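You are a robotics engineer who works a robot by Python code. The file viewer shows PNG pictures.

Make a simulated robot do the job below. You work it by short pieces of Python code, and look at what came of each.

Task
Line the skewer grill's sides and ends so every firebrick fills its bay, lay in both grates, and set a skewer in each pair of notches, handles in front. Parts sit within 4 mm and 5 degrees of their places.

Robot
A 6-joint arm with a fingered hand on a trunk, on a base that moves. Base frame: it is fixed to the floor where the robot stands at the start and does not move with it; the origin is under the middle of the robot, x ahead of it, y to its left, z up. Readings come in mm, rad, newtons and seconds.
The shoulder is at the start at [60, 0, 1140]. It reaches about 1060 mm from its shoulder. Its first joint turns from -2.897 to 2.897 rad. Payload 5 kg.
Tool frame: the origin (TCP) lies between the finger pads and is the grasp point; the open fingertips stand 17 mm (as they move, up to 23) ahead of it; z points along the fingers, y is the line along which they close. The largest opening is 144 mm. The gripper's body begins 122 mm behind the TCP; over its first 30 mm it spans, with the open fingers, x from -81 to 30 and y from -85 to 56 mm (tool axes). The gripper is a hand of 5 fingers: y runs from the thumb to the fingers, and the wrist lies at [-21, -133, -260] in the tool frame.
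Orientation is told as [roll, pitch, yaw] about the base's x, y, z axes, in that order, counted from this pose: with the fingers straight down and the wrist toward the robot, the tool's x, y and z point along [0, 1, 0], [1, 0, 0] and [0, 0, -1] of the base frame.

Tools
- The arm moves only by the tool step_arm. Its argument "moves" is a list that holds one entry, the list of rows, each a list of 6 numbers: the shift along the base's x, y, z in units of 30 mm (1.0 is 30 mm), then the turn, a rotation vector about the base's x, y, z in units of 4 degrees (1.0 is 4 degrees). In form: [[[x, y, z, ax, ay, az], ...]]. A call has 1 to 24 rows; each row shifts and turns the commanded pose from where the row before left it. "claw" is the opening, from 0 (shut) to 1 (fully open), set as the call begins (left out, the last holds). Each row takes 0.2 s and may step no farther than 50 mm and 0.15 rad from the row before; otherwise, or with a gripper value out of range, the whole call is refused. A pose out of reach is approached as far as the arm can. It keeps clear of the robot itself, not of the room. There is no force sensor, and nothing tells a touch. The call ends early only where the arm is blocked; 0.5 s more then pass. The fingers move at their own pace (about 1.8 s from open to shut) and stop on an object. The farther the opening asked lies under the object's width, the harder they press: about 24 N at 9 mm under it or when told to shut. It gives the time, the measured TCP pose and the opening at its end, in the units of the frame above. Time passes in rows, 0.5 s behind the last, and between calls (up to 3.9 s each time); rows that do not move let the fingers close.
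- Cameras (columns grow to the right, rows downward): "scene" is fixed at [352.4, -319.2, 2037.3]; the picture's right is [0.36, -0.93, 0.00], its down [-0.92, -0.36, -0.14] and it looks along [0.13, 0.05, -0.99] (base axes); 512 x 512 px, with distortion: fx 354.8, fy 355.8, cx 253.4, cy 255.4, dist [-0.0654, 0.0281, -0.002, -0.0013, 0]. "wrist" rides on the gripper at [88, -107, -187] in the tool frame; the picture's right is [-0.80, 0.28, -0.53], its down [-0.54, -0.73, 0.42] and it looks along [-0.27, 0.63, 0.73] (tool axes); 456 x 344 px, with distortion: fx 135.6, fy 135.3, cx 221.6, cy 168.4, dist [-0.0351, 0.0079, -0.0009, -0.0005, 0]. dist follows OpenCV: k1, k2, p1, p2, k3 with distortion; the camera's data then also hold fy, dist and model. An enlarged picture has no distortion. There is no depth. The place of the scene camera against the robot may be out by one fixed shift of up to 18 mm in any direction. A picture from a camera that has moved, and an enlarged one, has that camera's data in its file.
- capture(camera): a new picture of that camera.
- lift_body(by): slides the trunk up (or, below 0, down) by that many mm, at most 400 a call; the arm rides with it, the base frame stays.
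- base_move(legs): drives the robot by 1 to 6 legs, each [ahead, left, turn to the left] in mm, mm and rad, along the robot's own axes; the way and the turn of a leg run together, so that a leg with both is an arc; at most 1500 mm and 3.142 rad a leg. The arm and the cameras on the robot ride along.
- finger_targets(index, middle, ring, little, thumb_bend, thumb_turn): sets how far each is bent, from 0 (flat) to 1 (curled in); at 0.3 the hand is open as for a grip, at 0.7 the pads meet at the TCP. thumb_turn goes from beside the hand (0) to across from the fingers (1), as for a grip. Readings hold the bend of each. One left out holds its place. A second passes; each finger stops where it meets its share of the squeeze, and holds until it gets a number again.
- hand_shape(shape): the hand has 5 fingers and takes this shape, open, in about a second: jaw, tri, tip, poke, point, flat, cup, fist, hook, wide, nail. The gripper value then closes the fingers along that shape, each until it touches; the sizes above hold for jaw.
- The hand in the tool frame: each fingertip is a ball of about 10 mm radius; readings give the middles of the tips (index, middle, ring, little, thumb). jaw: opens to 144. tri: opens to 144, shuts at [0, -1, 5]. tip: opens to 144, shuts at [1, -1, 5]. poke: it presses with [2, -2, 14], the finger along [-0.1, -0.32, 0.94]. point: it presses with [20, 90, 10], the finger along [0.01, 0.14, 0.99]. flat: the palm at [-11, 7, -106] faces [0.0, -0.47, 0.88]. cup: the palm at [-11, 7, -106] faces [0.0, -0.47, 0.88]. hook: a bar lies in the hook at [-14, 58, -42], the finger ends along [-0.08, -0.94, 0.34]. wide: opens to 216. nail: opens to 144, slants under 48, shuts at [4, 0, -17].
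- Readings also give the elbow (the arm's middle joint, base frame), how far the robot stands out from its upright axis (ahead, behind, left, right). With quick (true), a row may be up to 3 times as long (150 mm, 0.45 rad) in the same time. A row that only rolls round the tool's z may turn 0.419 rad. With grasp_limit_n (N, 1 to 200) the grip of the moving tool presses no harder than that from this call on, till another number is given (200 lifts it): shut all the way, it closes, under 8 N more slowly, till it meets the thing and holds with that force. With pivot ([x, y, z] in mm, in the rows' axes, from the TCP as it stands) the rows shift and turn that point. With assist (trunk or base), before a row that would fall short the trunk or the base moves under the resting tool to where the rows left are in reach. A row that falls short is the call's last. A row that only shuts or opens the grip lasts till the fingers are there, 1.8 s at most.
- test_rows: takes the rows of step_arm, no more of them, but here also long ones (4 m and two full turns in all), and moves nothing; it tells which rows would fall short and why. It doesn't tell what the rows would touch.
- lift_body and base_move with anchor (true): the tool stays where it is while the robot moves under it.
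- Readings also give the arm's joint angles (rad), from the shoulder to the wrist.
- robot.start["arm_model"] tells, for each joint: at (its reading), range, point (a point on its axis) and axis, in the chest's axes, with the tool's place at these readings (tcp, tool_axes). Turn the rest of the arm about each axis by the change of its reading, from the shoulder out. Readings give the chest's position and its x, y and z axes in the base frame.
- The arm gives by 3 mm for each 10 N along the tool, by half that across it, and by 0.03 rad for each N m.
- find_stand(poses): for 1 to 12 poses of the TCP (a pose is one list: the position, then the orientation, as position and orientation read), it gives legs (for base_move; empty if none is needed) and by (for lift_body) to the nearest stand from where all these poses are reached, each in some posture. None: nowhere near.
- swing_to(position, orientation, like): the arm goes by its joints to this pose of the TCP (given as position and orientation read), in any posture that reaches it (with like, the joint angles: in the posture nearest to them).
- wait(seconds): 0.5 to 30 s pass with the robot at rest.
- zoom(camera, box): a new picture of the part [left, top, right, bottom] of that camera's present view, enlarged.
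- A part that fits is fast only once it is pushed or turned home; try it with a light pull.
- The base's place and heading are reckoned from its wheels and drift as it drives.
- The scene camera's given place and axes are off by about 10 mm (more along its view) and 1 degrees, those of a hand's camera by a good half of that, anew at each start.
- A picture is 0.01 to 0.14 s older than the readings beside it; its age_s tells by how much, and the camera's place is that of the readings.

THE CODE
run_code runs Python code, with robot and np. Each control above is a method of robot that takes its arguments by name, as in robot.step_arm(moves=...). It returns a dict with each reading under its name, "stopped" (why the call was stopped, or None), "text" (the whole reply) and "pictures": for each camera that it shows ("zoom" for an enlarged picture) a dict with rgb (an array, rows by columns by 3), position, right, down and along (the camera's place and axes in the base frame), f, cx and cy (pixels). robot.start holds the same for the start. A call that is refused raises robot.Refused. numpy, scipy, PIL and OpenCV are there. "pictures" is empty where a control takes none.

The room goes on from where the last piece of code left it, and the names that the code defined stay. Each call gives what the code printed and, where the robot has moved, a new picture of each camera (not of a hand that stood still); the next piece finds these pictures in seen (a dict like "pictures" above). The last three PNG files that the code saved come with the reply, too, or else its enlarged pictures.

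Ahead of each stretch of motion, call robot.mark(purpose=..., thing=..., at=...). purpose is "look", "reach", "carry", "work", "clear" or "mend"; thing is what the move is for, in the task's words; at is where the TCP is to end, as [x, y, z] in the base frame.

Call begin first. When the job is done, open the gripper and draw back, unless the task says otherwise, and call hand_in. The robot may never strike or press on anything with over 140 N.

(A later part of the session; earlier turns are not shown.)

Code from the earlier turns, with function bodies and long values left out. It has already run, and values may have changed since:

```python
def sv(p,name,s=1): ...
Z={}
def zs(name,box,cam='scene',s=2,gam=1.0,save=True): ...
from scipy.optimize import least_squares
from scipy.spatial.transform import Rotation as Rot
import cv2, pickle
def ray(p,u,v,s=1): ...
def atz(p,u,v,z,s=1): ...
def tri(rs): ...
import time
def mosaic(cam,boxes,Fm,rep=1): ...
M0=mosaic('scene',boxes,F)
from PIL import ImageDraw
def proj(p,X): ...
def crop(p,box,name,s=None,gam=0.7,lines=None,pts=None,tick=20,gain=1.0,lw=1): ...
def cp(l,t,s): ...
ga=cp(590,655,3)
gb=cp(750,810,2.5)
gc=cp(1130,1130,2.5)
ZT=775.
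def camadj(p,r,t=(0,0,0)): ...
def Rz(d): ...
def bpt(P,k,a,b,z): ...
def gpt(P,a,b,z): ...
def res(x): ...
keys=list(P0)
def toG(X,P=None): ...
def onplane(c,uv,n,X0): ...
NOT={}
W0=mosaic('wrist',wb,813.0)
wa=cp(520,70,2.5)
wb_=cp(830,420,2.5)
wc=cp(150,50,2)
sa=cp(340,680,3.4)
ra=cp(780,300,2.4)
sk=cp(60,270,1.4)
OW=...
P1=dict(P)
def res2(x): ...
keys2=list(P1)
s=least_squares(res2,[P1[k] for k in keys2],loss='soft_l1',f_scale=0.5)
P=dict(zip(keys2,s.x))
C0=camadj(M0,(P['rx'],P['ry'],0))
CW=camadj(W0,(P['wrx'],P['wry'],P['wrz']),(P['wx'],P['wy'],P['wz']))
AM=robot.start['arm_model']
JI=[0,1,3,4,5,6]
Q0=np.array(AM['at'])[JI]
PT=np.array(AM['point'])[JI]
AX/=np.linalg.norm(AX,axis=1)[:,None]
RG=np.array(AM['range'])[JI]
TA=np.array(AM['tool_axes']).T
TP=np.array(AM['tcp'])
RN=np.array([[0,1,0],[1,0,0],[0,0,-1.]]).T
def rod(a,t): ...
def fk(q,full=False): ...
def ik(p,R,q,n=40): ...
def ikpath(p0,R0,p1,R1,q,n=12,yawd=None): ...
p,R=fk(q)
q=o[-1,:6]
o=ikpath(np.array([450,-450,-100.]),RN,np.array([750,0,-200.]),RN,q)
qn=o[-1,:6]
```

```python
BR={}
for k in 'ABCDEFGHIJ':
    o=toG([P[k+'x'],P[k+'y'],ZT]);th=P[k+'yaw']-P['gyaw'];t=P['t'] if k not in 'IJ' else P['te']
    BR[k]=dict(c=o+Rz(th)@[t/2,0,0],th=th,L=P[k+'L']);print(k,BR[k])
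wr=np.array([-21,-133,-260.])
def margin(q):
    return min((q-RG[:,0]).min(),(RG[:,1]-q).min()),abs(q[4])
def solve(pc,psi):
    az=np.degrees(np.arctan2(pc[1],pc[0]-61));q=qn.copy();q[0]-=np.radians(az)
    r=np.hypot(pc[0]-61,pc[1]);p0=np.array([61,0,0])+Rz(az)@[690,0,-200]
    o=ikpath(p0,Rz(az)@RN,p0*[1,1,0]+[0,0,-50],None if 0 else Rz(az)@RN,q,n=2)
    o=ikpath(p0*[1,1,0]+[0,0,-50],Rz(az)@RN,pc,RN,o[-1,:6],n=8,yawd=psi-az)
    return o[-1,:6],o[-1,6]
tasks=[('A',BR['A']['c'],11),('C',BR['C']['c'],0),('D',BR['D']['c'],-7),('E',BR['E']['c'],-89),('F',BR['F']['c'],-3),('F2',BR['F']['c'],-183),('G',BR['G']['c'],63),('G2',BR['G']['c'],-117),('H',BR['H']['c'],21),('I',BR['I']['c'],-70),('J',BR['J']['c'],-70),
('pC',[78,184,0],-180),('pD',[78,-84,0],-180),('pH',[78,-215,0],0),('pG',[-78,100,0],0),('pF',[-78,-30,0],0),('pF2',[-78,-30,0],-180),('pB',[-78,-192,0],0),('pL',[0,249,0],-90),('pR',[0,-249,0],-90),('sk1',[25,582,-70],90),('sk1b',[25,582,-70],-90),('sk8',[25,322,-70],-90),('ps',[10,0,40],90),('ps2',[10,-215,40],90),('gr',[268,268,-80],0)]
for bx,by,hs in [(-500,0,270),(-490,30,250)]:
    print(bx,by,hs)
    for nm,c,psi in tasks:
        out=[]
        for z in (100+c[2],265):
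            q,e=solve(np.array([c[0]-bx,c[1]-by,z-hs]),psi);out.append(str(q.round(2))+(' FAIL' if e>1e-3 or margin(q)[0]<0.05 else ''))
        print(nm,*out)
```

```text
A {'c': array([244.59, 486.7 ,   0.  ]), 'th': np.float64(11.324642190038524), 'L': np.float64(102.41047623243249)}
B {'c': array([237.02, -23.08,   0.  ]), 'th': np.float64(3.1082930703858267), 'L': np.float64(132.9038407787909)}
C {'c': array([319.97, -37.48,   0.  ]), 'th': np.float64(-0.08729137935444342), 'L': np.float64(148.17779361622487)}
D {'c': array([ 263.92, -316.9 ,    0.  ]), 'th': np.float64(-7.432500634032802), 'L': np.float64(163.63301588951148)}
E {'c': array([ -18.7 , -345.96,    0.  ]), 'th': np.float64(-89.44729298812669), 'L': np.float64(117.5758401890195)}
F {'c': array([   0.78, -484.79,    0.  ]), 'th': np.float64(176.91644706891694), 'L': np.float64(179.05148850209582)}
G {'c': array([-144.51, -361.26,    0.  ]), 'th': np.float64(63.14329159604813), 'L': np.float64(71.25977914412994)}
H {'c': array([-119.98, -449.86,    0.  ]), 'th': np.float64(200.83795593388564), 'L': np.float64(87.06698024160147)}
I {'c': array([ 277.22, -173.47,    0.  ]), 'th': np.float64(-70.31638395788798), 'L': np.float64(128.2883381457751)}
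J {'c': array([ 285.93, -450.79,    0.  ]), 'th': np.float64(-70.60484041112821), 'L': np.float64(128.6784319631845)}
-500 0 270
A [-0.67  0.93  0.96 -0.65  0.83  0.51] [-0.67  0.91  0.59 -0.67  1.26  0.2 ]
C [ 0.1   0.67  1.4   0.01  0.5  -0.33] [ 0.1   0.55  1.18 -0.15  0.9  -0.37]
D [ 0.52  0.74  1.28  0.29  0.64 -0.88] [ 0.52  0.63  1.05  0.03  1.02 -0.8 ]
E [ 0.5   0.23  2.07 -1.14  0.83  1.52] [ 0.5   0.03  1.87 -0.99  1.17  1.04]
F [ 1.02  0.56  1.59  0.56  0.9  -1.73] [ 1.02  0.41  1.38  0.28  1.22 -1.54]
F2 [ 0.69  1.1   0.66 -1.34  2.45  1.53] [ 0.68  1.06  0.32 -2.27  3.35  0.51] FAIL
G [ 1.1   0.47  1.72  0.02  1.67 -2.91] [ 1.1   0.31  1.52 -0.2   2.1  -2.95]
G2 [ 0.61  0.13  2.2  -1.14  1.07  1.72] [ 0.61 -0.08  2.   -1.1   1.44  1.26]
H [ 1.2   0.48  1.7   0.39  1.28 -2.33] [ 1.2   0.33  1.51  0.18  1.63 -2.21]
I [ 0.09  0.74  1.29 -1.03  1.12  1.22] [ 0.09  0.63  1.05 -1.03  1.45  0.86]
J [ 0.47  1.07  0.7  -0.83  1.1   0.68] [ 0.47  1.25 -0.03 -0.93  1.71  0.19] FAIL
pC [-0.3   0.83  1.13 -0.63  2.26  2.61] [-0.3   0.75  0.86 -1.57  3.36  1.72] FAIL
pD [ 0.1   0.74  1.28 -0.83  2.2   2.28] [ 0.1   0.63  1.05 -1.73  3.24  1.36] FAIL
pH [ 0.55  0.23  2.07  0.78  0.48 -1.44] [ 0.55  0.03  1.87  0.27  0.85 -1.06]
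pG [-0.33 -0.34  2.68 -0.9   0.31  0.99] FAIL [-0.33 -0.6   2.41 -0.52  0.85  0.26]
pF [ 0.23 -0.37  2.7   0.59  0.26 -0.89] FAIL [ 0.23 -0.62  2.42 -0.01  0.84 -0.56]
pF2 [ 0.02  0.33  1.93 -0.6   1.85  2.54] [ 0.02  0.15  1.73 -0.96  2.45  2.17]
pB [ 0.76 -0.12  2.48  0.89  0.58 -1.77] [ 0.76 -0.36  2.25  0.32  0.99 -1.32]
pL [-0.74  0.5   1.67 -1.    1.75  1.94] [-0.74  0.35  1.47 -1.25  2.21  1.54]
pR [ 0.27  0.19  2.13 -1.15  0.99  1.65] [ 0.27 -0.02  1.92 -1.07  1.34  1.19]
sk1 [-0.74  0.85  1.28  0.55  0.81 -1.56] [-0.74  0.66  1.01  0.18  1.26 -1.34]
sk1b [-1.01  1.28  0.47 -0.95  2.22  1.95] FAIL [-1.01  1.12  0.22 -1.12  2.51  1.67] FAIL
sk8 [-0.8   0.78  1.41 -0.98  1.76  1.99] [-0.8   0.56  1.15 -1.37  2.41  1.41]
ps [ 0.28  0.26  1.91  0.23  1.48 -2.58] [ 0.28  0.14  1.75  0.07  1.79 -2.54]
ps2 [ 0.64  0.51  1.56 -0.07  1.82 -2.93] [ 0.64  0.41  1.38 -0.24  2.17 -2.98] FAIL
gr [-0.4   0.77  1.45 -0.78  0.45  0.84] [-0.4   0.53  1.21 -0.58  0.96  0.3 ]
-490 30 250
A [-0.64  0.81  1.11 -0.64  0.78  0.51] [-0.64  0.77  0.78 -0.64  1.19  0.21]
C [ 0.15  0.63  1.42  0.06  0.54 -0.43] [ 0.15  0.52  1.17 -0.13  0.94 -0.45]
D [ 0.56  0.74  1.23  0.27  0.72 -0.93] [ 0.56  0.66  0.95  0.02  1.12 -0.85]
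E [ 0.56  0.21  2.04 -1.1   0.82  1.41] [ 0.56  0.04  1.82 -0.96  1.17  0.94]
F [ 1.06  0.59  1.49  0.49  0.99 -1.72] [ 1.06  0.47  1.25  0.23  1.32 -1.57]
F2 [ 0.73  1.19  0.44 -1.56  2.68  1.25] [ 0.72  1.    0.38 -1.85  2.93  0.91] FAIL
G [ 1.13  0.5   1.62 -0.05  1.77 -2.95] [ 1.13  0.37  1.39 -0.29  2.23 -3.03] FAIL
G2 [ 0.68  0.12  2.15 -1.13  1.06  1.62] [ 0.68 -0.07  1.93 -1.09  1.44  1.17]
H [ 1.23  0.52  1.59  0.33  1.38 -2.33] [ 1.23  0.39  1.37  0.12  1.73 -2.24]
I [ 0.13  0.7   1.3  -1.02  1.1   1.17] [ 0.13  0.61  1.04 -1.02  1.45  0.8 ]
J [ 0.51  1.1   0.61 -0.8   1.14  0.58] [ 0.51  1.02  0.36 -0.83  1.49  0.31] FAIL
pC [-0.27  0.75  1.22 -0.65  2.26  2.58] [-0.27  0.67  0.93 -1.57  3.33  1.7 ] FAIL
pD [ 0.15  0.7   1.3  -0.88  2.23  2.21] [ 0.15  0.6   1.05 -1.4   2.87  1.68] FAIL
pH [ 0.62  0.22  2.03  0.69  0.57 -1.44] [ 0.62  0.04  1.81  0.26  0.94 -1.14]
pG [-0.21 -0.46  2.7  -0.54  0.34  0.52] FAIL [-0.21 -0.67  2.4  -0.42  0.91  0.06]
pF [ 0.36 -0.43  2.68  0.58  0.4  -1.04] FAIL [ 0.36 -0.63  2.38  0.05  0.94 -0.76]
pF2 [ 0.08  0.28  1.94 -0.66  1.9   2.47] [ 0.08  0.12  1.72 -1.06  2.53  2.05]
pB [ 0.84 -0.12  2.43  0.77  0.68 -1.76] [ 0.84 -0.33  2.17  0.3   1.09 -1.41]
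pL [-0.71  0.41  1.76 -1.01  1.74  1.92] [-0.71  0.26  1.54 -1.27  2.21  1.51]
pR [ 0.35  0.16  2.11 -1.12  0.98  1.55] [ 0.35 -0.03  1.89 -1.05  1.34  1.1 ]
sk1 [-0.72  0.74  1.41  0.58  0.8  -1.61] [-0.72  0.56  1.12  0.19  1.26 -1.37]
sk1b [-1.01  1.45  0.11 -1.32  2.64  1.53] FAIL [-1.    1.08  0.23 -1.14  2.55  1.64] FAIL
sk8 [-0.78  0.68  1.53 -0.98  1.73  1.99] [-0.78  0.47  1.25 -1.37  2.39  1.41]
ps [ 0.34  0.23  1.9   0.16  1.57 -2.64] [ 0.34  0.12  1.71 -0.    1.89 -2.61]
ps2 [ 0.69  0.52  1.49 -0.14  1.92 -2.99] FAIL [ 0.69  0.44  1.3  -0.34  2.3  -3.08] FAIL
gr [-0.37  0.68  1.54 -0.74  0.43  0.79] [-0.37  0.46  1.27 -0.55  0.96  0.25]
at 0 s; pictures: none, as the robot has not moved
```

```python
tasks=[('A',(245,487),11,(98,200)),('B',(237,-23),3,(98,200)),('C',(320,-37),0,(98,200)),('D',(264,-317),-7,(98,230)),('E',(-19,-346),-89,(98,255)),('F',(1,-485),-3,(98,255)),('G',(-144,-361),-117,(98,255)),('H',(-120,-450),21,(98,255)),('I',(277,-173),-70,(85,180)),('J',(286,-451),-70,(85,130)),
('pC',(78,184),-180,(130,230)),('pA',(78,54),-180,(130,250)),('pD',(78,-84),-180,(130,250)),('pH',(78,-215),0,(130,255)),('pG',(-78,100),-180,(130,255)),('pF',(-78,-30),-180,(130,255)),('pB',(-78,-192),0,(130,255)),('pE',(-78,199),0,(130,255)),('pL',(0,249),-90,(120,245)),('pR',(0,-249),-90,(120,245)),('grL',(268,268),0,(22,170)),('grR',(125,-395),0,(22,170)),('pgL',(0,118),0,(95,180)),('pgR',(0,-118),0,(95,180))]
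def mg(q): return min((q[2]-0.3)/2,(2.5656-q[2])*2,abs(q[4])-0.1,2.862-abs(q[4]),3.0-abs(q[5]))
cache={}
def ev(bx,by,hs,tasks):
    out=[]
    for nm,c,psi,zz in tasks:
        for z in zz:
            pc=np.array([c[0]-bx,c[1]-by,z-hs]);key=(nm,z)
            if key in cache: q,e=ik(pc,Rz(psi)@RN,cache[key],25)
            else:
                q,e=solve(pc,psi)
            if e<1e-3 and key not in cache and mg(q)>0: cache[key]=q
            out.append((round(float(mg(q)),2) if e<1e-3 else -1,nm,z))
    return sorted(out)
ev(-500,0,340,tasks)
for bx in(-490,-510,-530,-550):
    for by in (-30,0,30):
        for hs in (290,320,350,380): print(bx,by,hs,ev(bx,by,hs,tasks)[:6])
```

```text
-490 -30 290 [(0.03, 'pB', 130), (0.11, 'pE', 130), (0.15, 'pgR', 95), (0.18, 'B', 98), (0.18, 'pA', 250), (0.18, 'pC', 230)]
-490 -30 320 [(-0.02, 'pB', 130), (0.06, 'pE', 130), (0.11, 'B', 98), (0.12, 'pgR', 95), (0.15, 'pgL', 95), (0.19, 'pG', 130)]
-490 -30 350 [(-0.05, 'pB', 130), (0.03, 'pE', 130), (0.05, 'B', 98), (0.11, 'pgR', 95), (0.14, 'pgL', 95), (0.16, 'pG', 130)]
-490 -30 380 [(-0.07, 'pB', 130), (-0.0, 'B', 98), (0.02, 'pE', 130), (0.11, 'pB', 255), (0.11, 'pgR', 95), (0.14, 'C', 98)]
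-490 0 290 [(0.0, 'pE', 130), (0.12, 'pgL', 95), (0.14, 'pB', 130), (0.19, 'pA', 250), (0.19, 'pD', 250), (0.2, 'B', 98)]
-490 0 320 [(-0.05, 'pE', 130), (0.09, 'pB', 130), (0.09, 'pgL', 95), (0.14, 'B', 98), (0.19, 'pgR', 95), (0.21, 'pgL', 180)]
-490 0 350 [(-0.08, 'pE', 130), (0.06, 'pB', 130), (0.08, 'B', 98), (0.08, 'pgL', 95), (0.15, 'pgL', 180), (0.16, 'pE', 255)]
-490 0 380 [(-0.09, 'pE', 130), (0.03, 'B', 98), (0.05, 'pB', 130), (0.08, 'pE', 255), (0.09, 'pgL', 95), (0.11, 'pgL', 180)]
-490 30 290 [(-0.09, 'pE', 130), (0.06, 'pgL', 95), (0.16, 'J', 130), (0.18, 'pD', 250), (0.19, 'J', 85), (0.2, 'pA', 250)]
-490 30 320 [(-0.15, 'pE', 130), (0.05, 'pgL', 95), (0.16, 'B', 98), (0.17, 'pE', 255), (0.17, 'pgL', 180), (0.18, 'J', 130)]
-490 30 350 [(-0.18, 'pE', 130), (0.03, 'pgL', 95), (0.07, 'pE', 255), (0.11, 'B', 98), (0.11, 'pgL', 180), (0.19, 'pB', 130)]
-490 30 380 [(-0.2, 'pE', 130), (-0.01, 'pE', 255), (0.04, 'pgL', 95), (0.06, 'pgL', 180), (0.07, 'B', 98), (0.18, 'C', 98)]
-510 -30 290 [(-0.01, 'pC', 230), (0.04, 'pA', 250), (0.08, 'pD', 250), (0.11, 'pB', 130), (0.13, 'A', 200), (0.15, 'pgR', 95)]
-510 -30 320 [(0.07, 'pB', 130), (0.13, 'pgR', 95), (0.15, 'B', 98), (0.15, 'pE', 130), (0.16, 'pgL', 95), (0.17, 'A', 200)]
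-510 -30 350 [(0.04, 'pB', 130), (0.08, 'B', 98), (0.12, 'pE', 130), (0.16, 'pgR', 95), (0.18, 'pG', 130), (0.18, 'pgL', 95)]
-510 -30 380 [(0.02, 'pB', 130), (0.03, 'B', 98), (0.1, 'pE', 130), (0.14, 'pgR', 180), (0.16, 'pG', 130), (0.17, 'pgL', 180)]
-510 0 290 [(0.06, 'pA', 250), (0.07, 'pC', 230), (0.07, 'pD', 250), (0.09, 'pE', 130), (0.12, 'pgL', 95), (0.14, 'J', 130)]
-510 0 320 [(0.04, 'pE', 130), (0.1, 'pgL', 95), (0.16, 'J', 130), (0.17, 'B', 98), (0.18, 'J', 85), (0.18, 'pB', 130)]
-510 0 350 [(0.01, 'pE', 130), (0.11, 'B', 98), (0.14, 'pgL', 95), (0.15, 'pB', 130), (0.17, 'pgL', 180), (0.18, 'J', 85)]
-510 0 380 [(-0.0, 'pE', 130), (0.06, 'B', 98), (0.11, 'pgL', 180), (0.13, 'pB', 130), (0.16, 'pE', 255), (0.18, 'J', 85)]
-510 30 290 [(-1, 'J', 130), (-0.0, 'pE', 130), (0.05, 'pD', 250), (0.06, 'J', 85), (0.06, 'pgL', 95), (0.07, 'pA', 250)]
-510 30 320 [(-0.05, 'pE', 130), (0.04, 'J', 130), (0.05, 'pgL', 95), (0.07, 'J', 85), (0.19, 'B', 98), (0.2, 'pgL', 180)]
-510 30 350 [(-0.09, 'pE', 130), (0.07, 'J', 130), (0.08, 'J', 85), (0.1, 'pgL', 95), (0.11, 'pgL', 180), (0.14, 'B', 98)]
-510 30 380 [(-0.1, 'pE', 130), (0.05, 'pgL', 180), (0.07, 'J', 85), (0.08, 'J', 130), (0.08, 'pE', 255), (0.09, 'B', 98)]
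-530 -30 290 [(-1, 'A', 200), (-1, 'pA', 250), (-1, 'pC', 230), (-0.18, 'pD', 250), (0.1, 'J', 130), (0.13, 'J', 85)]
-530 -30 320 [(-0.01, 'pC', 230), (0.04, 'A', 200), (0.1, 'pA', 250), (0.12, 'J', 130), (0.12, 'pgR', 95), (0.13, 'pD', 250)]
-530 -30 350 [(0.1, 'A', 200), (0.12, 'B', 98), (0.13, 'pB', 130), (0.14, 'J', 130), (0.14, 'pgR', 95), (0.15, 'J', 85)]
-530 -30 380 [(0.06, 'B', 98), (0.12, 'pB', 130), (0.13, 'A', 200), (0.13, 'pgR', 180), (0.14, 'J', 85), (0.15, 'J', 130)]
-530 0 290 [(-1, 'J', 130), (-1, 'pC', 230), (-0.28, 'pA', 250), (-0.25, 'pD', 250), (-0.04, 'J', 85), (0.11, 'pgL', 95)]
-530 0 320 [(-1, 'J', 130), (0.02, 'J', 85), (0.09, 'pC', 230), (0.09, 'pgL', 95), (0.12, 'pA', 250), (0.12, 'pD', 250)]
-530 0 350 [(0.0, 'J', 130), (0.02, 'J', 85), (0.1, 'pE', 130), (0.12, 'pgL', 95), (0.14, 'B', 98), (0.16, 'pgL', 180)]
-530 0 380 [(0.01, 'J', 85), (0.02, 'J', 130), (0.09, 'B', 98), (0.09, 'pE', 130), (0.1, 'pgL', 180), (0.18, 'pgL', 95)]
-530 30 290 [(-1, 'J', 85), (-1, 'J', 130), (-1, 'pD', 250), (-0.2, 'pA', 250), (-0.14, 'pC', 230), (0.05, 'pgL', 95)]
-530 30 320 [(-1, 'J', 85), (-1, 'J', 130), (0.04, 'pE', 130), (0.04, 'pgL', 95), (0.11, 'pD', 250), (0.13, 'pA', 250)]
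-530 30 350 [(-1, 'J', 85), (-1, 'J', 130), (0.01, 'pE', 130), (0.09, 'pgL', 95), (0.11, 'pgL', 180), (0.17, 'B', 98)]
-530 30 380 [(-1, 'J', 85), (-1, 'J', 130), (-0.0, 'pE', 130), (0.05, 'pgL', 180), (0.12, 'B', 98), (0.17, 'pE', 255)]
-550 -30 290 [(-1, 'A', 98), (-1, 'A', 200), (-1, 'J', 85), (-1, 'J', 130), (-1, 'pA', 250), (-1, 'pC', 230)]
-550 -30 320 [(-1, 'A', 98), (-1, 'A', 200), (-1, 'J', 85), (-1, 'J', 130), (-1, 'pC', 230), (-0.28, 'pA', 250)]
-550 -30 350 [(-1, 'A', 200), (-1, 'J', 85), (-1, 'J', 130), (-0.11, 'pC', 230), (-0.02, 'A', 98), (0.12, 'pA', 250)]
-550 -30 380 [(-1, 'A', 200), (-1, 'J', 85), (-1, 'J', 130), (-0.03, 'A', 98), (0.1, 'B', 98), (0.13, 'pgR', 180)]
-550 0 290 [(-1, 'A', 200), (-1, 'J', 85), (-1, 'J', 130), (-1, 'pA', 250), (-1, 'pC', 230), (-1, 'pD', 250)]
-550 0 320 [(-1, 'J', 85), (-1, 'J', 130), (-1, 'pC', 230), (-0.15, 'pA', 250), (-0.13, 'pD', 250), (0.07, 'A', 200)]
-550 0 350 [(-1, 'J', 85), (-1, 'J', 130), (0.06, 'pC', 230), (0.1, 'pgL', 95), (0.12, 'A', 200), (0.14, 'pA', 250)]
-550 0 380 [(-1, 'J', 85), (-1, 'J', 130), (0.1, 'pgL', 180), (0.12, 'B', 98), (0.15, 'A', 200), (0.16, 'pgL', 95)]
-550 30 290 [(-1, 'J', 85), (-1, 'J', 130), (-1, 'pA', 250), (-1, 'pC', 230), (-1, 'pD', 250), (0.05, 'pgL', 95)]
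-550 30 320 [(-1, 'J', 85), (-1, 'J', 130), (-0.21, 'pD', 250), (-0.16, 'pC', 230), (-0.1, 'pA', 250), (0.03, 'pgL', 95)]
-550 30 350 [(-1, 'J', 85), (-1, 'J', 130), (0.07, 'pgL', 95), (0.11, 'pE', 130), (0.11, 'pgL', 180), (0.13, 'pD', 250)]
-550 30 380 [(-1, 'J', 85), (-1, 'J', 130), (0.04, 'pgL', 180), (0.1, 'pE', 130), (0.14, 'pgL', 95), (0.15, 'B', 98)]
at 0 s; pictures: none, as the robot has not moved
```

```python
zs('f1',[60,380,260,512],gam=0.5);zs('f2',[0,150,260,344],cam='wrist',gam=0.45,s=2.2)
sv((((robot.start['pictures']['wrist']['rgb']/255)**0.5)*255).astype(np.uint8),'a.png',2.3)
for uv in [(570,725),(860,1020),(400,850)]:
    print([atz(Z['h1'],*uv,z,2) for z in (0,200,450,750)])
```

```text
[array([-612.61,   21.29,    0.  ]), array([-517.87,  -12.14,  200.  ]), array([-399.46,  -53.92,  450.  ]), array([-257.36, -104.06,  750.  ])]
[array([-800.02, -466.96,   -0.  ]), array([-686.89, -452.45,  200.  ]), array([-545.47, -434.32,  450.  ]), array([-375.78, -412.56,  750.  ])]
[array([-830.47,  164.53,    0.  ]), array([-714.34,  117.04,  200.  ]), array([-569.19,   57.68,  450.  ]), array([-395.01,  -13.55,  750.  ])]
at 0 s; pictures: f1.png, f2.png, a.png
```

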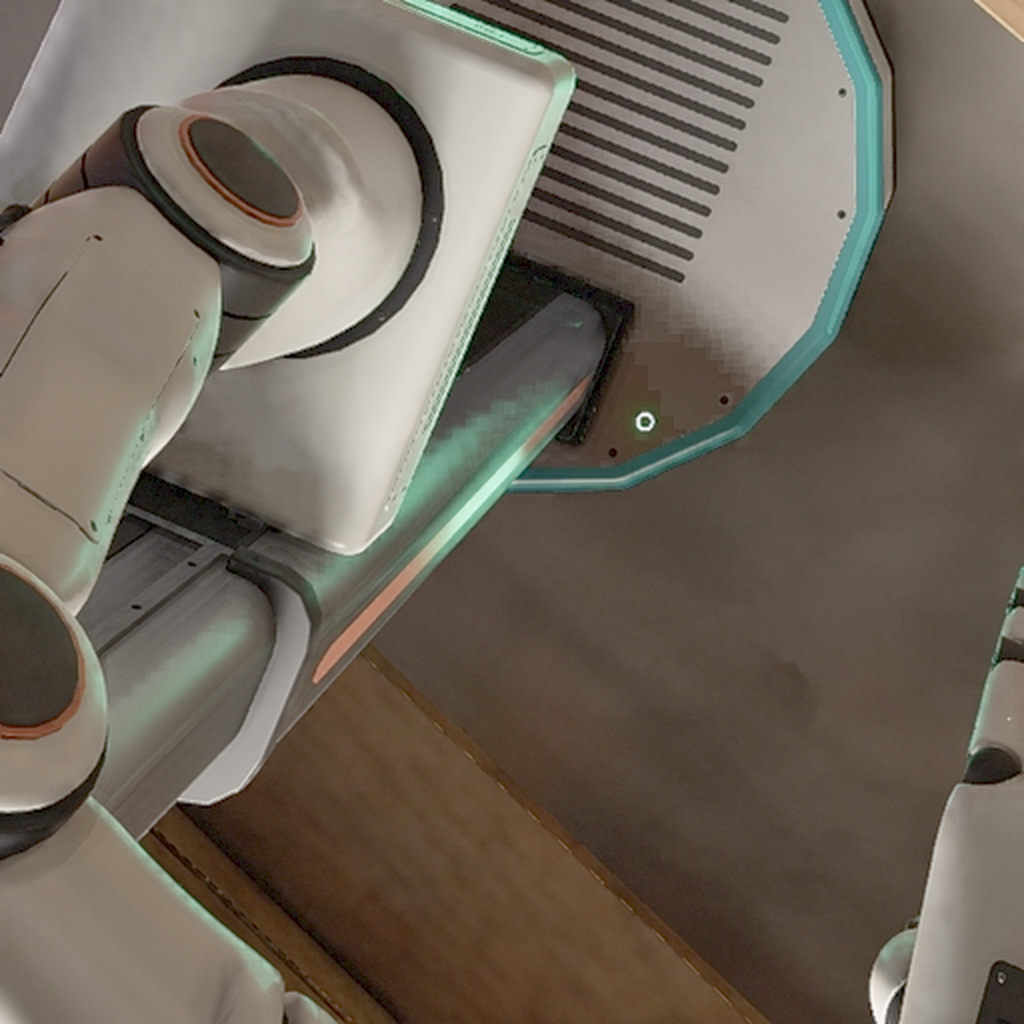

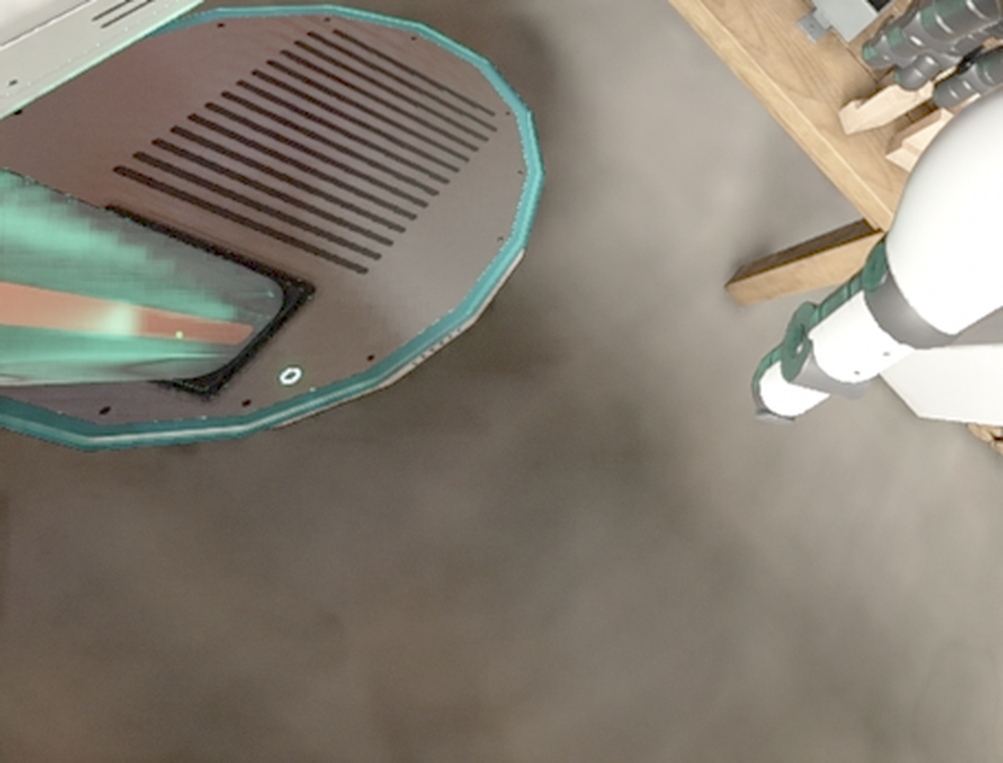

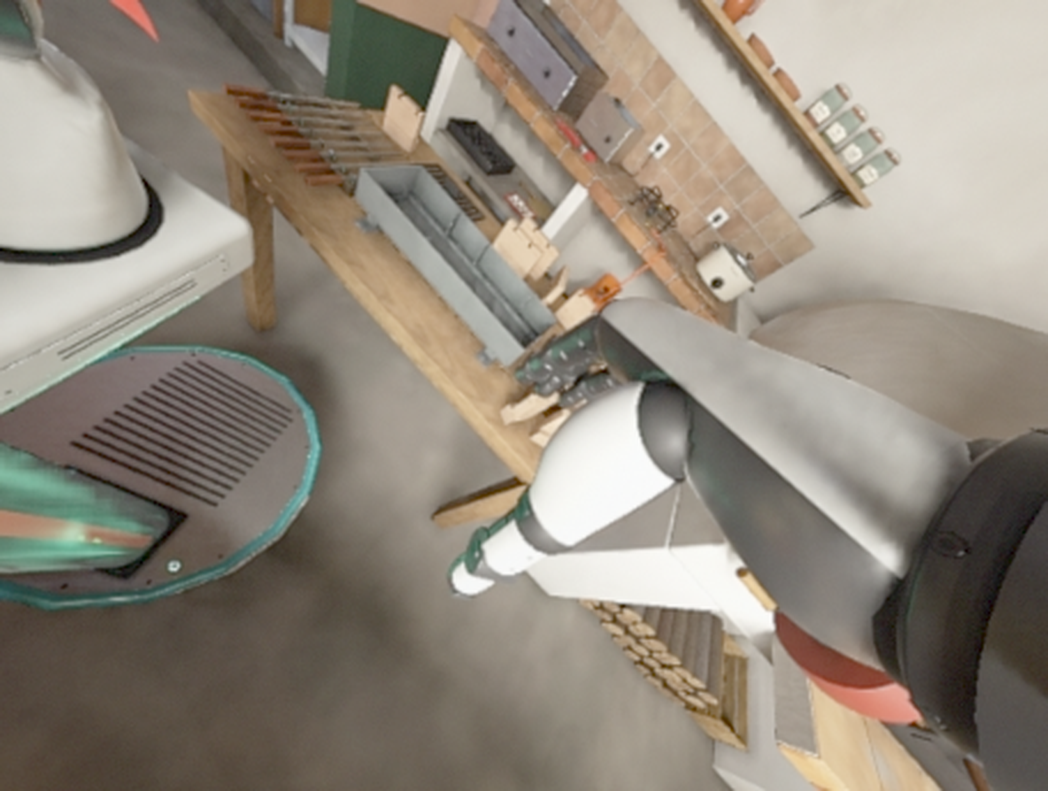

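```python
robot.mark(purpose='reach',thing='firebrick',at=[935,62,866])
r=robot.base_move(legs=[[47,-190,0]]);print(r['text'])
r=robot.lift_body(by=-35);print(r['text'])
r=robot.hand_shape(shape='tri');print(r['text'])
```

```text
t: 1.9
position: [40.7, -654.8, 1128.4]
orientation: [0.002, -0.002, -0.006]
finger_gap: 143.8
shape: jaw
bend: [0.3, 0.3, 0.3, 0.3, 0.3, 0.97]
fingertips: [[8.7, 81.6, 5.6], [-17.0, 81.3, 5.4], [-39.3, 83.5, 0.7], [-60.7, 79.6, -26.2], [0.2, -82.9, 2.8]]
joint angles: [1.962, 0.23, 0.0, 1.644, -0.012, 1.883, -2.662]
elbow: [65.4, -301.0, 1475.4]
trunk travel left (down, up): [-549.0, 41.0]
robot x, y, heading: [47.6, -195.2, -0.006]
stands out: [319.0, 319.0, 319.0, 551.0]
chest position: [47.5, -192.9, 1140.0]
chest axes: [[1.0, -0.0041, 0.0008], [0.0041, 1.0, 0.001], [-0.0008, -0.001, 1.0]]
t: 3.0
position: [40.5, -655.2, 1094.6]
orientation: [0.002, -0.002, -0.006]
finger_gap: 143.8
shape: jaw
bend: [0.3, 0.3, 0.3, 0.3, 0.3, 0.97]
fingertips: [[8.7, 81.6, 5.6], [-17.0, 81.3, 5.4], [-39.3, 83.5, 0.7], [-60.7, 79.6, -26.2], [0.2, -82.9, 2.8]]
joint angles: [1.962, 0.229, 0.0, 1.644, -0.012, 1.885, -2.662]
elbow: [60.8, -302.3, 1437.4]
trunk travel left (down, up): [-514.0, 76.0]
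robot x, y, heading: [47.6, -195.2, -0.006]
stands out: [319.0, 319.0, 319.0, 551.0]
chest position: [48.4, -193.1, 1103.1]
chest axes: [[1.0, -0.0042, 0.0008], [0.0042, 1.0, 0.0009], [-0.0008, -0.0009, 1.0]]
t: 3.9
position: [40.3, -655.0, 1094.5]
orientation: [0.002, -0.002, -0.006]
finger_gap: 141.8
shape: tri
bend: [0.31, 0.3, 0.92, 0.93, 0.31, 0.97]
fingertips: [[11.6, 81.4, 5.0], [-12.6, 82.3, 6.2], [-36.2, -10.9, -71.4], [-52.1, -12.1, -79.7], [0.2, -82.9, 2.8]]
joint angles: [1.962, 0.229, 0.0, 1.646, -0.01, 1.883, -2.662]
elbow: [60.8, -302.3, 1437.4]
trunk travel left (down, up): [-514.0, 76.0]
robot x, y, heading: [47.6, -195.2, -0.006]
stands out: [319.0, 319.0, 319.0, 551.0]
chest position: [48.4, -193.1, 1103.2]
chest axes: [[1.0, -0.0042, 0.0008], [0.0042, 1.0, 0.0009], [-0.0008, -0.0009, 1.0]]
at 4 s; pictures: scene, wrist
```

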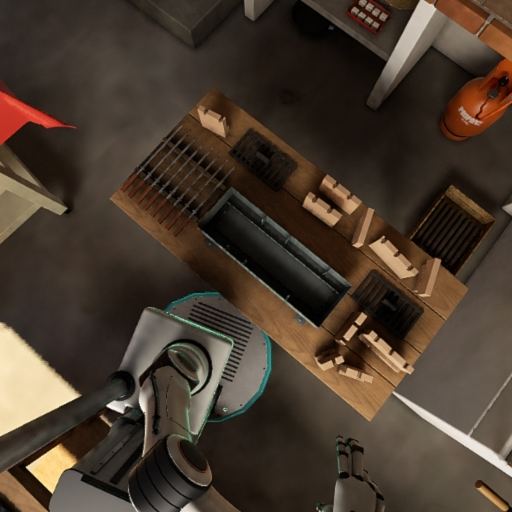

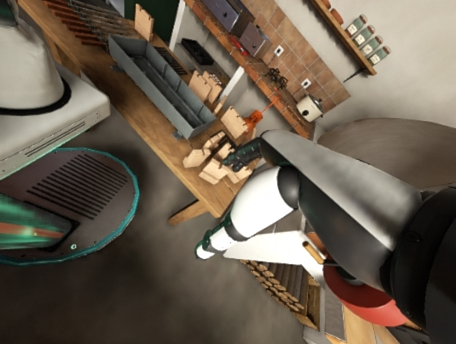

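```python
from scipy.ndimage import map_coordinates, gaussian_filter
def T4(R=np.eye(3),t=(0,0,0)):
    M=np.eye(4);M[:3,:3]=R;M[:3,3]=t;return M
inv=np.linalg.inv
def ap(T,X): return np.array(X,float)@T[:3,:3].T+T[:3,3]
def dT(x): return T4(Rot.from_rotvec(np.radians(x[3:6])).as_matrix(),x[:3])
def xT(T): return np.r_[T[:3,3],np.degrees(Rot.from_matrix(T[:3,:3]).as_rotvec())]
def camT(p):
    R=np.array([p['right'],p['down'],p['along']]).T;U,_,V=np.linalg.svd(R);return T4(U@V,p['position'])
def withT(p,T):
    q=dict(p);q.update(position=T[:3,3],right=T[:3,0],down=T[:3,1],along=T[:3,2]);return q
def box_edges(lo,hi):
    E=[]
    for ax in range(3):
        o=[i for i in range(3) if i!=ax]
        for s in(0,1):
            for u in(0,1):
                a=np.zeros(3);a[o[0]]=(lo,hi)[s][o[0]];a[o[1]]=(lo,hi)[u][o[1]];b=a.copy();a[ax]=lo[ax];b[ax]=hi[ax];E.append((a,b))
    return E
def side_model(k):
    t,tf,H,hl,L=P['t'],P['tf'],P['H'],P['hl'],P[k+'L']/2;a0,a1,a2=-t/2,t/2,tf-t/2;E=[];ns=sorted(NOT[k]);nd=H-13
    cuts=[-L]+[v for n in ns for v in(n-8.5,n+8.5)]+[L]
    for a in(a0,a1):
        for i in range(0,len(cuts),2):
            if cuts[i+1]-cuts[i]>4:E.append(((a,cuts[i],H),(a,cuts[i+1],H)))
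    for b in(-L,L):
        pr=[(a0,0),(a0,H),(a1,H),(a1,hl),(a2,hl),(a2,0),(a0,0)]
        for u,v in zip(pr,pr[1:]):E.append(((u[0],b,u[1]),(v[0],b,v[1])))
    for a,z in[(a0,0),(a2,0),(a2,hl)]:E.append(((a,-L,z),(a,L,z)))
    return dict(E=E,B=[((a0,-L,0),(a1,L,H)),((a0,-L,0),(a2,L,hl))])
def end_model(k):
    t,H,hs,L,Lf=P['te']/2,P['He'],P['hs'],128.5/2,P['Lf']/2;E=[]
    pr=[(-Lf,0),(-Lf,hs),(-L,hs),(-L,H),(L,H),(L,hs),(Lf,hs),(Lf,0),(-Lf,0)]
    for u,v in zip(pr,pr[1:]):
        for a in(-t,t):E.append(((a,u[0],u[1]),(a,v[0],v[1])))
        E.append(((-t,u[0],u[1]),(t,u[0],u[1])))
    return dict(E=E,B=[((-t,-L,hs),(t,L,H)),((-t,-Lf,0),(t,Lf,hs))])
GW,GL,GT,GB,GF=P['gW']/2,P['gL']/2,P['gtop'],P['gbot'],32.6
def grill_model():
    E=box_edges((-GW,-GL,GB),(GW,GL,GT));B=[((-GW,-GL,GB),(GW,GL,GF)),((-GW,-GL,GB),(-GW+2,GL,GT)),((GW-2,-GL,GB),(GW,GL,GT)),((-GW,-GL,GB),(GW,-GL+2,GT)),((-GW,GL-2,GB),(GW,GL,GT))]
    return dict(E=E,B=B)
OBJ={k:(side_model(k) if k not in'IJ' else end_model(k)) for k in BR}
for k in BR: OBJ[k]['T']=T4(Rz(BR[k]['th']),BR[k]['c'])
OBJ['grill']=grill_model();OBJ['grill']['T']=np.eye(4)
OBJ['table']=dict(E=[((-213.1,-611,0),(-213.1,611,0)),((376.3,-611,0),(376.3,611,0)),((-213,611.9,0),(376,611.9,0)),((-213,-611.9,0),(376,-611.9,0))],B=[((-213,-612,-30),(376,612,0))],T=np.eye(4))
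TGS=inv(T4(Rz(P['gyaw']),[P['gx'],P['gy'],ZT]))   # scene-frame -> G
SCT=TGS@camT(C0)
def samples(names,step=4.,marg=2.):
    X=[];D=[];I=[]
    for k in names:
        for j,(a,b) in enumerate(OBJ[k]['E']):
            a=np.array(a,float);b=np.array(b,float);l=np.linalg.norm(b-a)
            if l<2*marg+1: continue
            for s in np.linspace(marg,l-marg,max(2,int(l/step))): X.append(a+(b-a)*s/l);D.append((b-a)/l);I.append((k,j))
    return np.array(X),np.array(D),I
def visible(Xw,o,eps=0.25):
    vis=np.ones(len(Xw),bool)
    for k,ob in OBJ.items():
        Ti=inv(ob['T']);x=ap(Ti,Xw);oo=ap(Ti,o);d=x-oo;d[np.abs(d)<1e-9]=1e-9
        for lo,hi in ob['B']:
            t1=(np.array(lo)+eps-oo)/d;t2=(np.array(hi)-eps-oo)/d
            tn=np.minimum(t1,t2).max(1);tf=np.maximum(t1,t2).min(1)
            vis&=~((tn<tf)&(tn<1)&(tf>0))
    return vis
def prep(p,sig=0.8):
    if 'g' not in p or p.get('sig')!=sig:
        im=(np.array(p['rgb'],np.float32)/255).clip(0,1)**0.7*255;p['g']=[gaussian_filter(im[...,c],sig) for c in range(3)];p['sig']=sig
        p['valid']=cv2.erode((np.array(p['rgb']).sum(2)>0.5).astype(np.uint8),np.ones((7,7),np.uint8))
    return p['g']
def match(p,Tc,names,rng,step=4.,thr=2.5,sig=0.8):
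    g=prep(p,sig);c=withT(p,Tc);Xl,Dl,I=samples(names,step)
    Xw=np.array([ap(OBJ[k]['T'],x) for (k,j),x in zip(I,Xl)]);Dw=np.array([OBJ[k]['T'][:3,:3]@d for (k,j),d in zip(I,Dl)])
    ok=visible(Xw,Tc[:3,3])&((Xw-Tc[:3,3])@Tc[:3,2]>30)
    uv=proj(c,Xw);d=proj(c,Xw+Dw)-uv;ln=np.linalg.norm(d,axis=1);d/=ln[:,None]+1e-9;n=np.c_[-d[:,1],d[:,0]];h,w=g[0].shape
    ok&=(uv[:,0]>rng+3)&(uv[:,0]<w-rng-3)&(uv[:,1]>rng+3)&(uv[:,1]<h-rng-3)&(ln>0.15)
    ok[ok]&=p['valid'][uv[ok,1].astype(int),uv[ok,0].astype(int)]>0
    if 'mask' in p: ok[ok]&=~p['mask'][uv[ok,1].astype(int),uv[ok,0].astype(int)]
    idx=np.where(ok)[0];s=np.arange(-rng-1,rng+1.01,0.5);pr=np.zeros((3,len(idx),len(s)))
    for a in(-2,-1,0,1,2):
        Q=uv[idx,None,:]+s[None,:,None]*n[idx,None,:]+a*d[idx,None,:]
        for ch in range(3): pr[ch]+=map_coordinates(g[ch],[Q[...,1],Q[...,0]],order=1,mode='nearest')/5
    G=np.sqrt(((pr[:,:,2:]-pr[:,:,:-2])**2).mean(0));ss=s[1:-1]
    Wt=G*np.exp(-0.5*(ss/(rng*0.9))**2);pk=(G[:,1:-1]>=G[:,:-2])&(G[:,1:-1]>=G[:,2:]);j=np.argmax(Wt[:,1:-1]*pk,1)+1;ar=np.arange(len(idx))
    a,b,cc=G[ar,j-1],G[ar,j],G[ar,j+1];off=ss[j]+0.25*(a-cc)/np.minimum(a-2*b+cc,-1e-6);good=(b>thr)&pk[ar,j-1]
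    idx=idx[good];return dict(Xl=Xl[idx],Xw=Xw[idx],I=[I[i] for i in idx],n=n[idx],uv=uv[idx]+off[good,None]*n[idx],off=off[good],st=b[good])
def fitcam(p,Tc,names,rngs=(25,15,8,4,3),verbose=True,step=4.):
    for rng in rngs:
        m=match(p,Tc,names,rng,step=step,sig=1.5 if rng>10 else 0.8)
        f=lambda x:((proj(withT(p,Tc@dT(x)),m['Xw'])-m['uv'])*m['n']).sum(1)
        s=least_squares(f,np.zeros(6),loss='cauchy',f_scale=max(0.5,rng/6));Tc=Tc@dT(s.x)
    if verbose: print('fitcam n',len(s.fun),'med',np.median(np.abs(s.fun)).round(2),'in',(np.abs(s.fun)<1).mean().round(2))
    return Tc
def overlay(p,Tc,names,name,box=None,gam=0.7,**kw):
    Xl,Dl,I=samples(names,2.5,0.);Xw=np.array([ap(OBJ[k]['T'],x) for (k,j),x in zip(I,Xl)]);Xw=Xw[visible(Xw,Tc[:3,3])&((Xw-Tc[:3,3])@Tc[:3,2]>30)]
    h,w=p['rgb'].shape[:2];box=[int(v) for v in (box or (0,0,w,h))];s=1024/max(box[2]-box[0],box[3]-box[1]);im=crop(p,box,None,s=s,gam=gam,tick=kw.pop('tick',100),**kw);d=ImageDraw.Draw(im)
    for u,v in (proj(withT(p,Tc),Xw)-box[:2]+0.5)*s-0.5: d.point((round(u),round(v)),fill='cyan')
    im.save(name+'.png')
ALL=list(OBJ)
Tw0=fitcam(W0,TGS@camT(CW),ALL,(4,3,2));print(xT(inv(TGS@camT(CW))@Tw0))
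S2=fitcam(M0,SCT,ALL,(4,3,2));print(xT(inv(SCT)@S2))
r1=r
W1=mosaic('wrist',[(x,y,x+74,y+56) for x in range(40,260,56) for y in range(0,190,40)],813.0)
TGB=Tw0@inv(camT(W0))
Tw1=fitcam(W1,TGB@camT(W1),ALL);print(xT(inv(TGB@camT(W1))@Tw1));overlay(W1,Tw1,ALL,'a')
```

```text
fitcam n 2149 med 0.44 in 0.77
[-1.64  2.39  2.01  0.18  0.14 -0.  ]
fitcam n 2945 med 0.39 in 0.88
[-1.16  1.85  1.48  0.08  0.08 -0.  ]
fitcam n 2790 med 0.47 in 0.77
[ 2.17 -0.42  1.7   0.09  0.17 -0.15]
at 4 s; pictures: a.png
```

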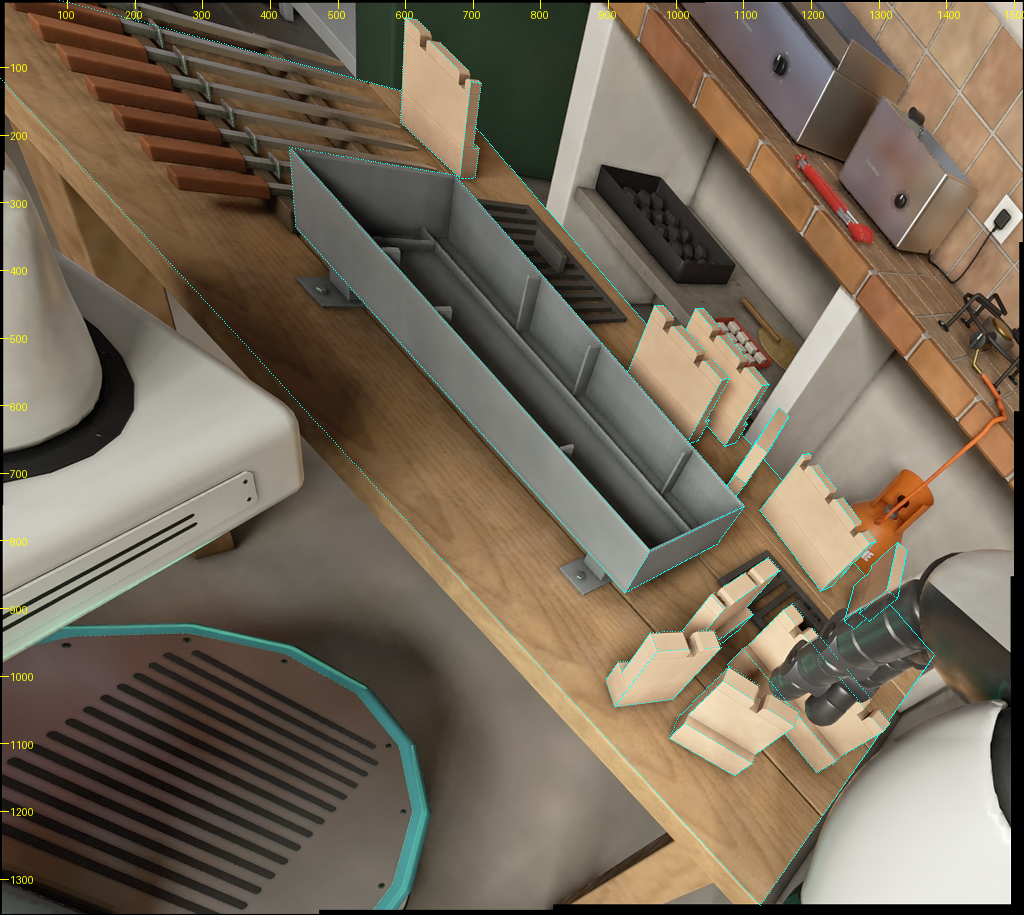

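```python
from scipy.spatial.transform import Slerp
def poseT(r): return T4(Rot.from_euler('xyz',r['orientation']).as_matrix()@RN,r['position'])
def chestT(r):
    U,_,V=np.linalg.svd(np.array(r['chest axes']).T);return T4(U@V,r['chest position'])
def qof(r): return np.array(r['joint angles'])[JI]
LAST=r1;CMD=poseT(LAST)
VIEWS=[dict(p=W0,Tc=Tw0,Tb=camT(W0),tcp=poseT(robot.start),stand=0,r=robot.start),dict(p=W1,Tc=Tw1,Tb=camT(W1),tcp=poseT(r1),stand=1,r=r1)]
for v in VIEWS: print(xT(inv(v['tcp'])@v['Tb']))
MN=inv(VIEWS[0]['tcp'])@VIEWS[0]['Tb']
TGB=Tw1@inv(camT(W1))
def gp(x,y,z,psi,tilt=None):
    R=Rz(psi)@RN
    if tilt is not None: R=R@Rot.from_rotvec(np.radians(tilt)).as_matrix()
    return T4(R,(x,y,z))
def plan(T0,wps,v=42.,w=0.135,blend=40.,acc=14.,vend=None):
    """poses (base frame) along a corner-rounded path; successive waypoints must differ by <180 deg"""
    Ts=[T0]+list(wps);ps=np.array([T[:3,3] for T in Ts]);Rs=Rot.from_matrix([T[:3,:3] for T in Ts])
    ang=(Rs[1:]*Rs[:-1].inv()).magnitude();ln=np.maximum(np.maximum(np.linalg.norm(np.diff(ps,axis=0),axis=1),ang*v/w),1e-3);S=np.r_[0,np.cumsum(ln)]
    s=np.linspace(0,S[-1],max(int(S[-1]),20)+1);pp=np.stack([np.interp(s,S,ps[:,i]) for i in range(3)],1);qq=Slerp(S,Rs)(np.clip(s,0,S[-1])).as_quat()
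    for i in range(1,len(qq)):
        if qq[i]@qq[i-1]<0:qq[i]*=-1
    A=np.c_[pp,qq];B=A.copy();n=len(s);hb=int(blend)
    for i in range(n):
        h=min(hb,i,n-1-i);B[i]=A[i-h:i+h+1].mean(0)
    vv=np.minimum(v,np.sqrt(2*acc*np.minimum(s+0.5,S[-1]-s+0.5)));tt=np.r_[0,np.cumsum(np.diff(s)/((vv[1:]+vv[:-1])/2))];N=max(1,int(np.ceil(tt[-1])))
    si=np.interp(np.linspace(0,tt[-1],N+1)[1:],tt,s);C=np.stack([np.interp(si,s,B[:,i]) for i in range(7)],1)
    return [T4(Rot.from_quat(c[3:]).as_matrix(),c[:3]) for c in C]
def rows_of(T0,Ts):
    out=[]
    for T in Ts:
        out.append([float(x) for x in np.r_[(T[:3,3]-T0[:3,3])/30,np.degrees(Rot.from_matrix(T[:3,:3]@T0[:3,:3].T).as_rotvec())/4]]);T0=T
    return out
def check(Ts,q=None,show=False):
    q=qof(LAST) if q is None else q;Ci=inv(chestT(LAST));Q=[q];em=0
    for T in Ts:
        Tc=Ci@T;q,e=ik(Tc[:3,3],Tc[:3,:3],q);Q.append(q);em=max(em,e)
    Q=np.array(Q)
    if show:print(Q)
    print('rows',len(Ts),'ikerr %.4f'%em,'elbow %.2f..%.2f'%(Q[:,2].min(),Q[:,2].max()),'J5 %.2f..%.2f'%(Q[:,3].min(),Q[:,3].max()),'J6 %.2f..%.2f'%(Q[:,4].min(),Q[:,4].max()),'J7 %.2f..%.2f'%(Q[:,5].min(),Q[:,5].max()),'maxstep %.2f'%np.abs(np.diff(Q,axis=0)).max())
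    return Q[-1],em
def status(r):
    T=poseT(r);G=TGB@T
    print('t',r['t'],'stop',r['stopped'],'G',G[:3,3],'psi %.1f'%np.degrees(np.arctan2(G[1,1],G[0,1])),'err',np.r_[T[:3,3]-CMD[:3,3],np.degrees(Rot.from_matrix(T[:3,:3]@CMD[:3,:3].T).as_rotvec())],'gap',r['finger_gap'],'trunk',r['trunk travel left (down, up)'][1])
def run(Ts,claw=None,hold=0,**kw):
    global CMD,LAST
    Ts=list(Ts);Ts+= [Ts[-1] if Ts else CMD]*hold
    n=int(np.ceil(len(Ts)/24));sz=int(np.ceil(len(Ts)/n))
    for i in range(0,len(Ts),sz):
        ch=Ts[i:i+sz];a=dict(moves=[rows_of(CMD,ch)],**kw)
        if claw is not None and i==0:a['claw']=claw
        r=robot.step_arm(**a);LAST=r;CMD=ch[-1]
        if r['stopped']: print(r['text']);status(r);CMD=poseT(r);raise RuntimeError('stopped')
    status(r);return r
def B_(T): return inv(TGB)@T
Ts=plan(CMD,[B_(gp(-170,-330,300,15)),B_(gp(0,-20,270,12))]);qe,_=check(Ts)
check(plan(Ts[-1],[B_(gp(245,487,190,11))]),qe)
robot.mark(purpose='reach',thing='firebrick',at=[float(v) for v in B_(gp(245,487,98,11))[:3,3]])
r=run(Ts,claw=0.4);print(r['text'])
```

```text
[  87.78 -104.9  -187.02  -35.24   46.    142.19]
[  88.13 -106.56 -186.54  -34.93   45.81  142.23]
rows 17 ikerr 0.0000 elbow 1.65..2.34 J5 -0.01..0.43 J6 0.60..1.88 J7 -2.66..-0.81 maxstep 0.18
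rows 17 ikerr 0.0001 elbow 0.70..2.31 J5 -0.65..0.28 J6 0.44..1.00 J7 -0.81..0.52 maxstep 0.20
t 7.9 stop None G [  1.74 -16.39 269.76] psi 12.0 err [ 2.81  2.85 -0.26 -0.03 -0.1   0.  ] gap 57.7 trunk 76.0
t: 7.9
position: [541.3, -333.7, 1037.1]
orientation: [0.0, 0.005, -0.12]
finger_gap: 57.7
shape: tri
bend: [0.54, 0.54, 0.95, 0.96, 0.54, 1.0]
fingertips: [[11.6, 39.1, 6.1], [-11.9, 40.1, 6.1], [-36.3, -9.1, -79.1], [-52.7, -11.0, -88.3], [-0.2, -39.6, 3.9]]
joint angles: [0.452, -0.246, 0.0, 2.304, 0.265, 0.586, -0.791]
elbow: [67.9, -169.0, 1456.8]
joints allow a turn about the tool's z of: [0.0, -1.745]
trunk travel left (down, up): [-514.0, 76.0]
robot x, y, heading: [47.6, -195.2, -0.006]
stands out: [582.0, 319.0, 319.0, 319.0]
chest position: [49.3, -192.3, 1104.9]
chest axes: [[1.0, -0.0042, -0.0003], [0.0042, 1.0, -0.0001], [0.0003, 0.0001, 1.0]]
at 8 s; pictures: scene, wrist
```

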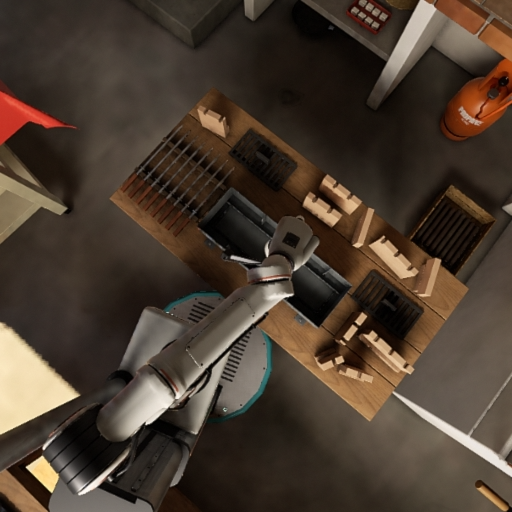

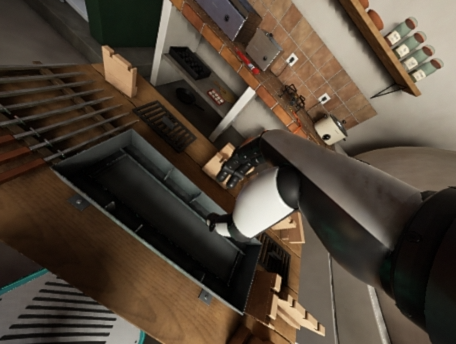

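```python
WN=robot.start['pictures']['wrist']
def norm_xy(uv):
    uv=np.array(uv,float);q=np.c_[(uv[:,0]-WN['cx'])/WN['f'],(uv[:,1]-WN['cy'])/WN['fy']]
    return cv2.undistortPoints(q[:,None,:],np.eye(3),np.array(WN['dist'],float))[:,0]
HANDPOLY=[(262,127),(285,128),(330,140),(400,130),(456,130),(456,344),(400,344),(345,270),(300,214),(270,232),(243,245),(232,232),(231,205),(243,185),(255,172),(262,160)]
def addmask(p,r):
    h,w=p['rgb'].shape[:2];m=np.zeros((h,w),np.uint8)
    cv2.fillPoly(m,[(norm_xy(HANDPOLY)*p['f']+[p['cx'],p['cy']]).astype(np.int32)],1)
    c=withT({k:p[k] for k in('f','cx','cy')},MN);tips=np.array(r['fingertips'],float)
    for i,t in enumerate(tips):
        base=np.array([t[0],max(t[1],0)*0.55+32,-45.]) if i<4 else np.array([0,min(t[1],0)*0.5-40,-50.])
        chain=[t,base,np.array([t[0],25,-92.])] if i<4 else [t,base]
        for a,b in zip(chain,chain[1:]):
            for s in np.linspace(0,1,12):
                X=a+(b-a)*s;u=proj(c,X)[0];z=(X-MN[:3,3])@MN[:3,2];cv2.circle(m,(int(u[0]),int(u[1])),int(p['f']*15/z),1,-1)
    p['mask']=m>0
def wview(r,box=(30,20,320,330),Fm=813.,zoomf=6):
    w,h=int(444/zoomf),int(336/zoomf);nx=int(np.ceil((box[2]-box[0]-w)/(w*0.76)))+1;ny=int(np.ceil((box[3]-box[1]-h)/(h*0.74)))+1
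    bs=[(int(x),int(y),int(x)+w,int(y)+h) for x in np.linspace(box[0],box[2]-w,nx) for y in np.linspace(box[1],box[3]-h,ny)]
    p=mosaic('wrist',bs,Fm);p.pop('parts');addmask(p,r);return p
t0=time.time();W=wview(r);print(time.time()-t0,W['rgb'].shape)
Tw=fitcam(W,TGB@camT(W),ALL);print(xT(inv(TGB@camT(W))@Tw));overlay(W,Tw,ALL,'a')
VIEWS.append(dict(p=W,Tc=Tw,Tb=camT(W),tcp=poseT(r),cmd=CMD,stand=1,r=r));print(xT(inv(poseT(r))@camT(W)))
im=W['rgb'].copy();im[W['mask']]=im[W['mask']]*0.6+[0,0,90];sv(im.clip(0,255).astype(np.uint8),'b.png',0.4)
```

```text
63.69010329246521 (1939, 1817, 3)
fitcam n 1482 med 0.53 in 0.8
[ -5.1  -14.1    5.99  -0.23  -0.17  -0.04]
[  86.91 -106.3  -187.87  -35.12   45.85  142.23]
at 8 s; pictures: a.png, b.png
```

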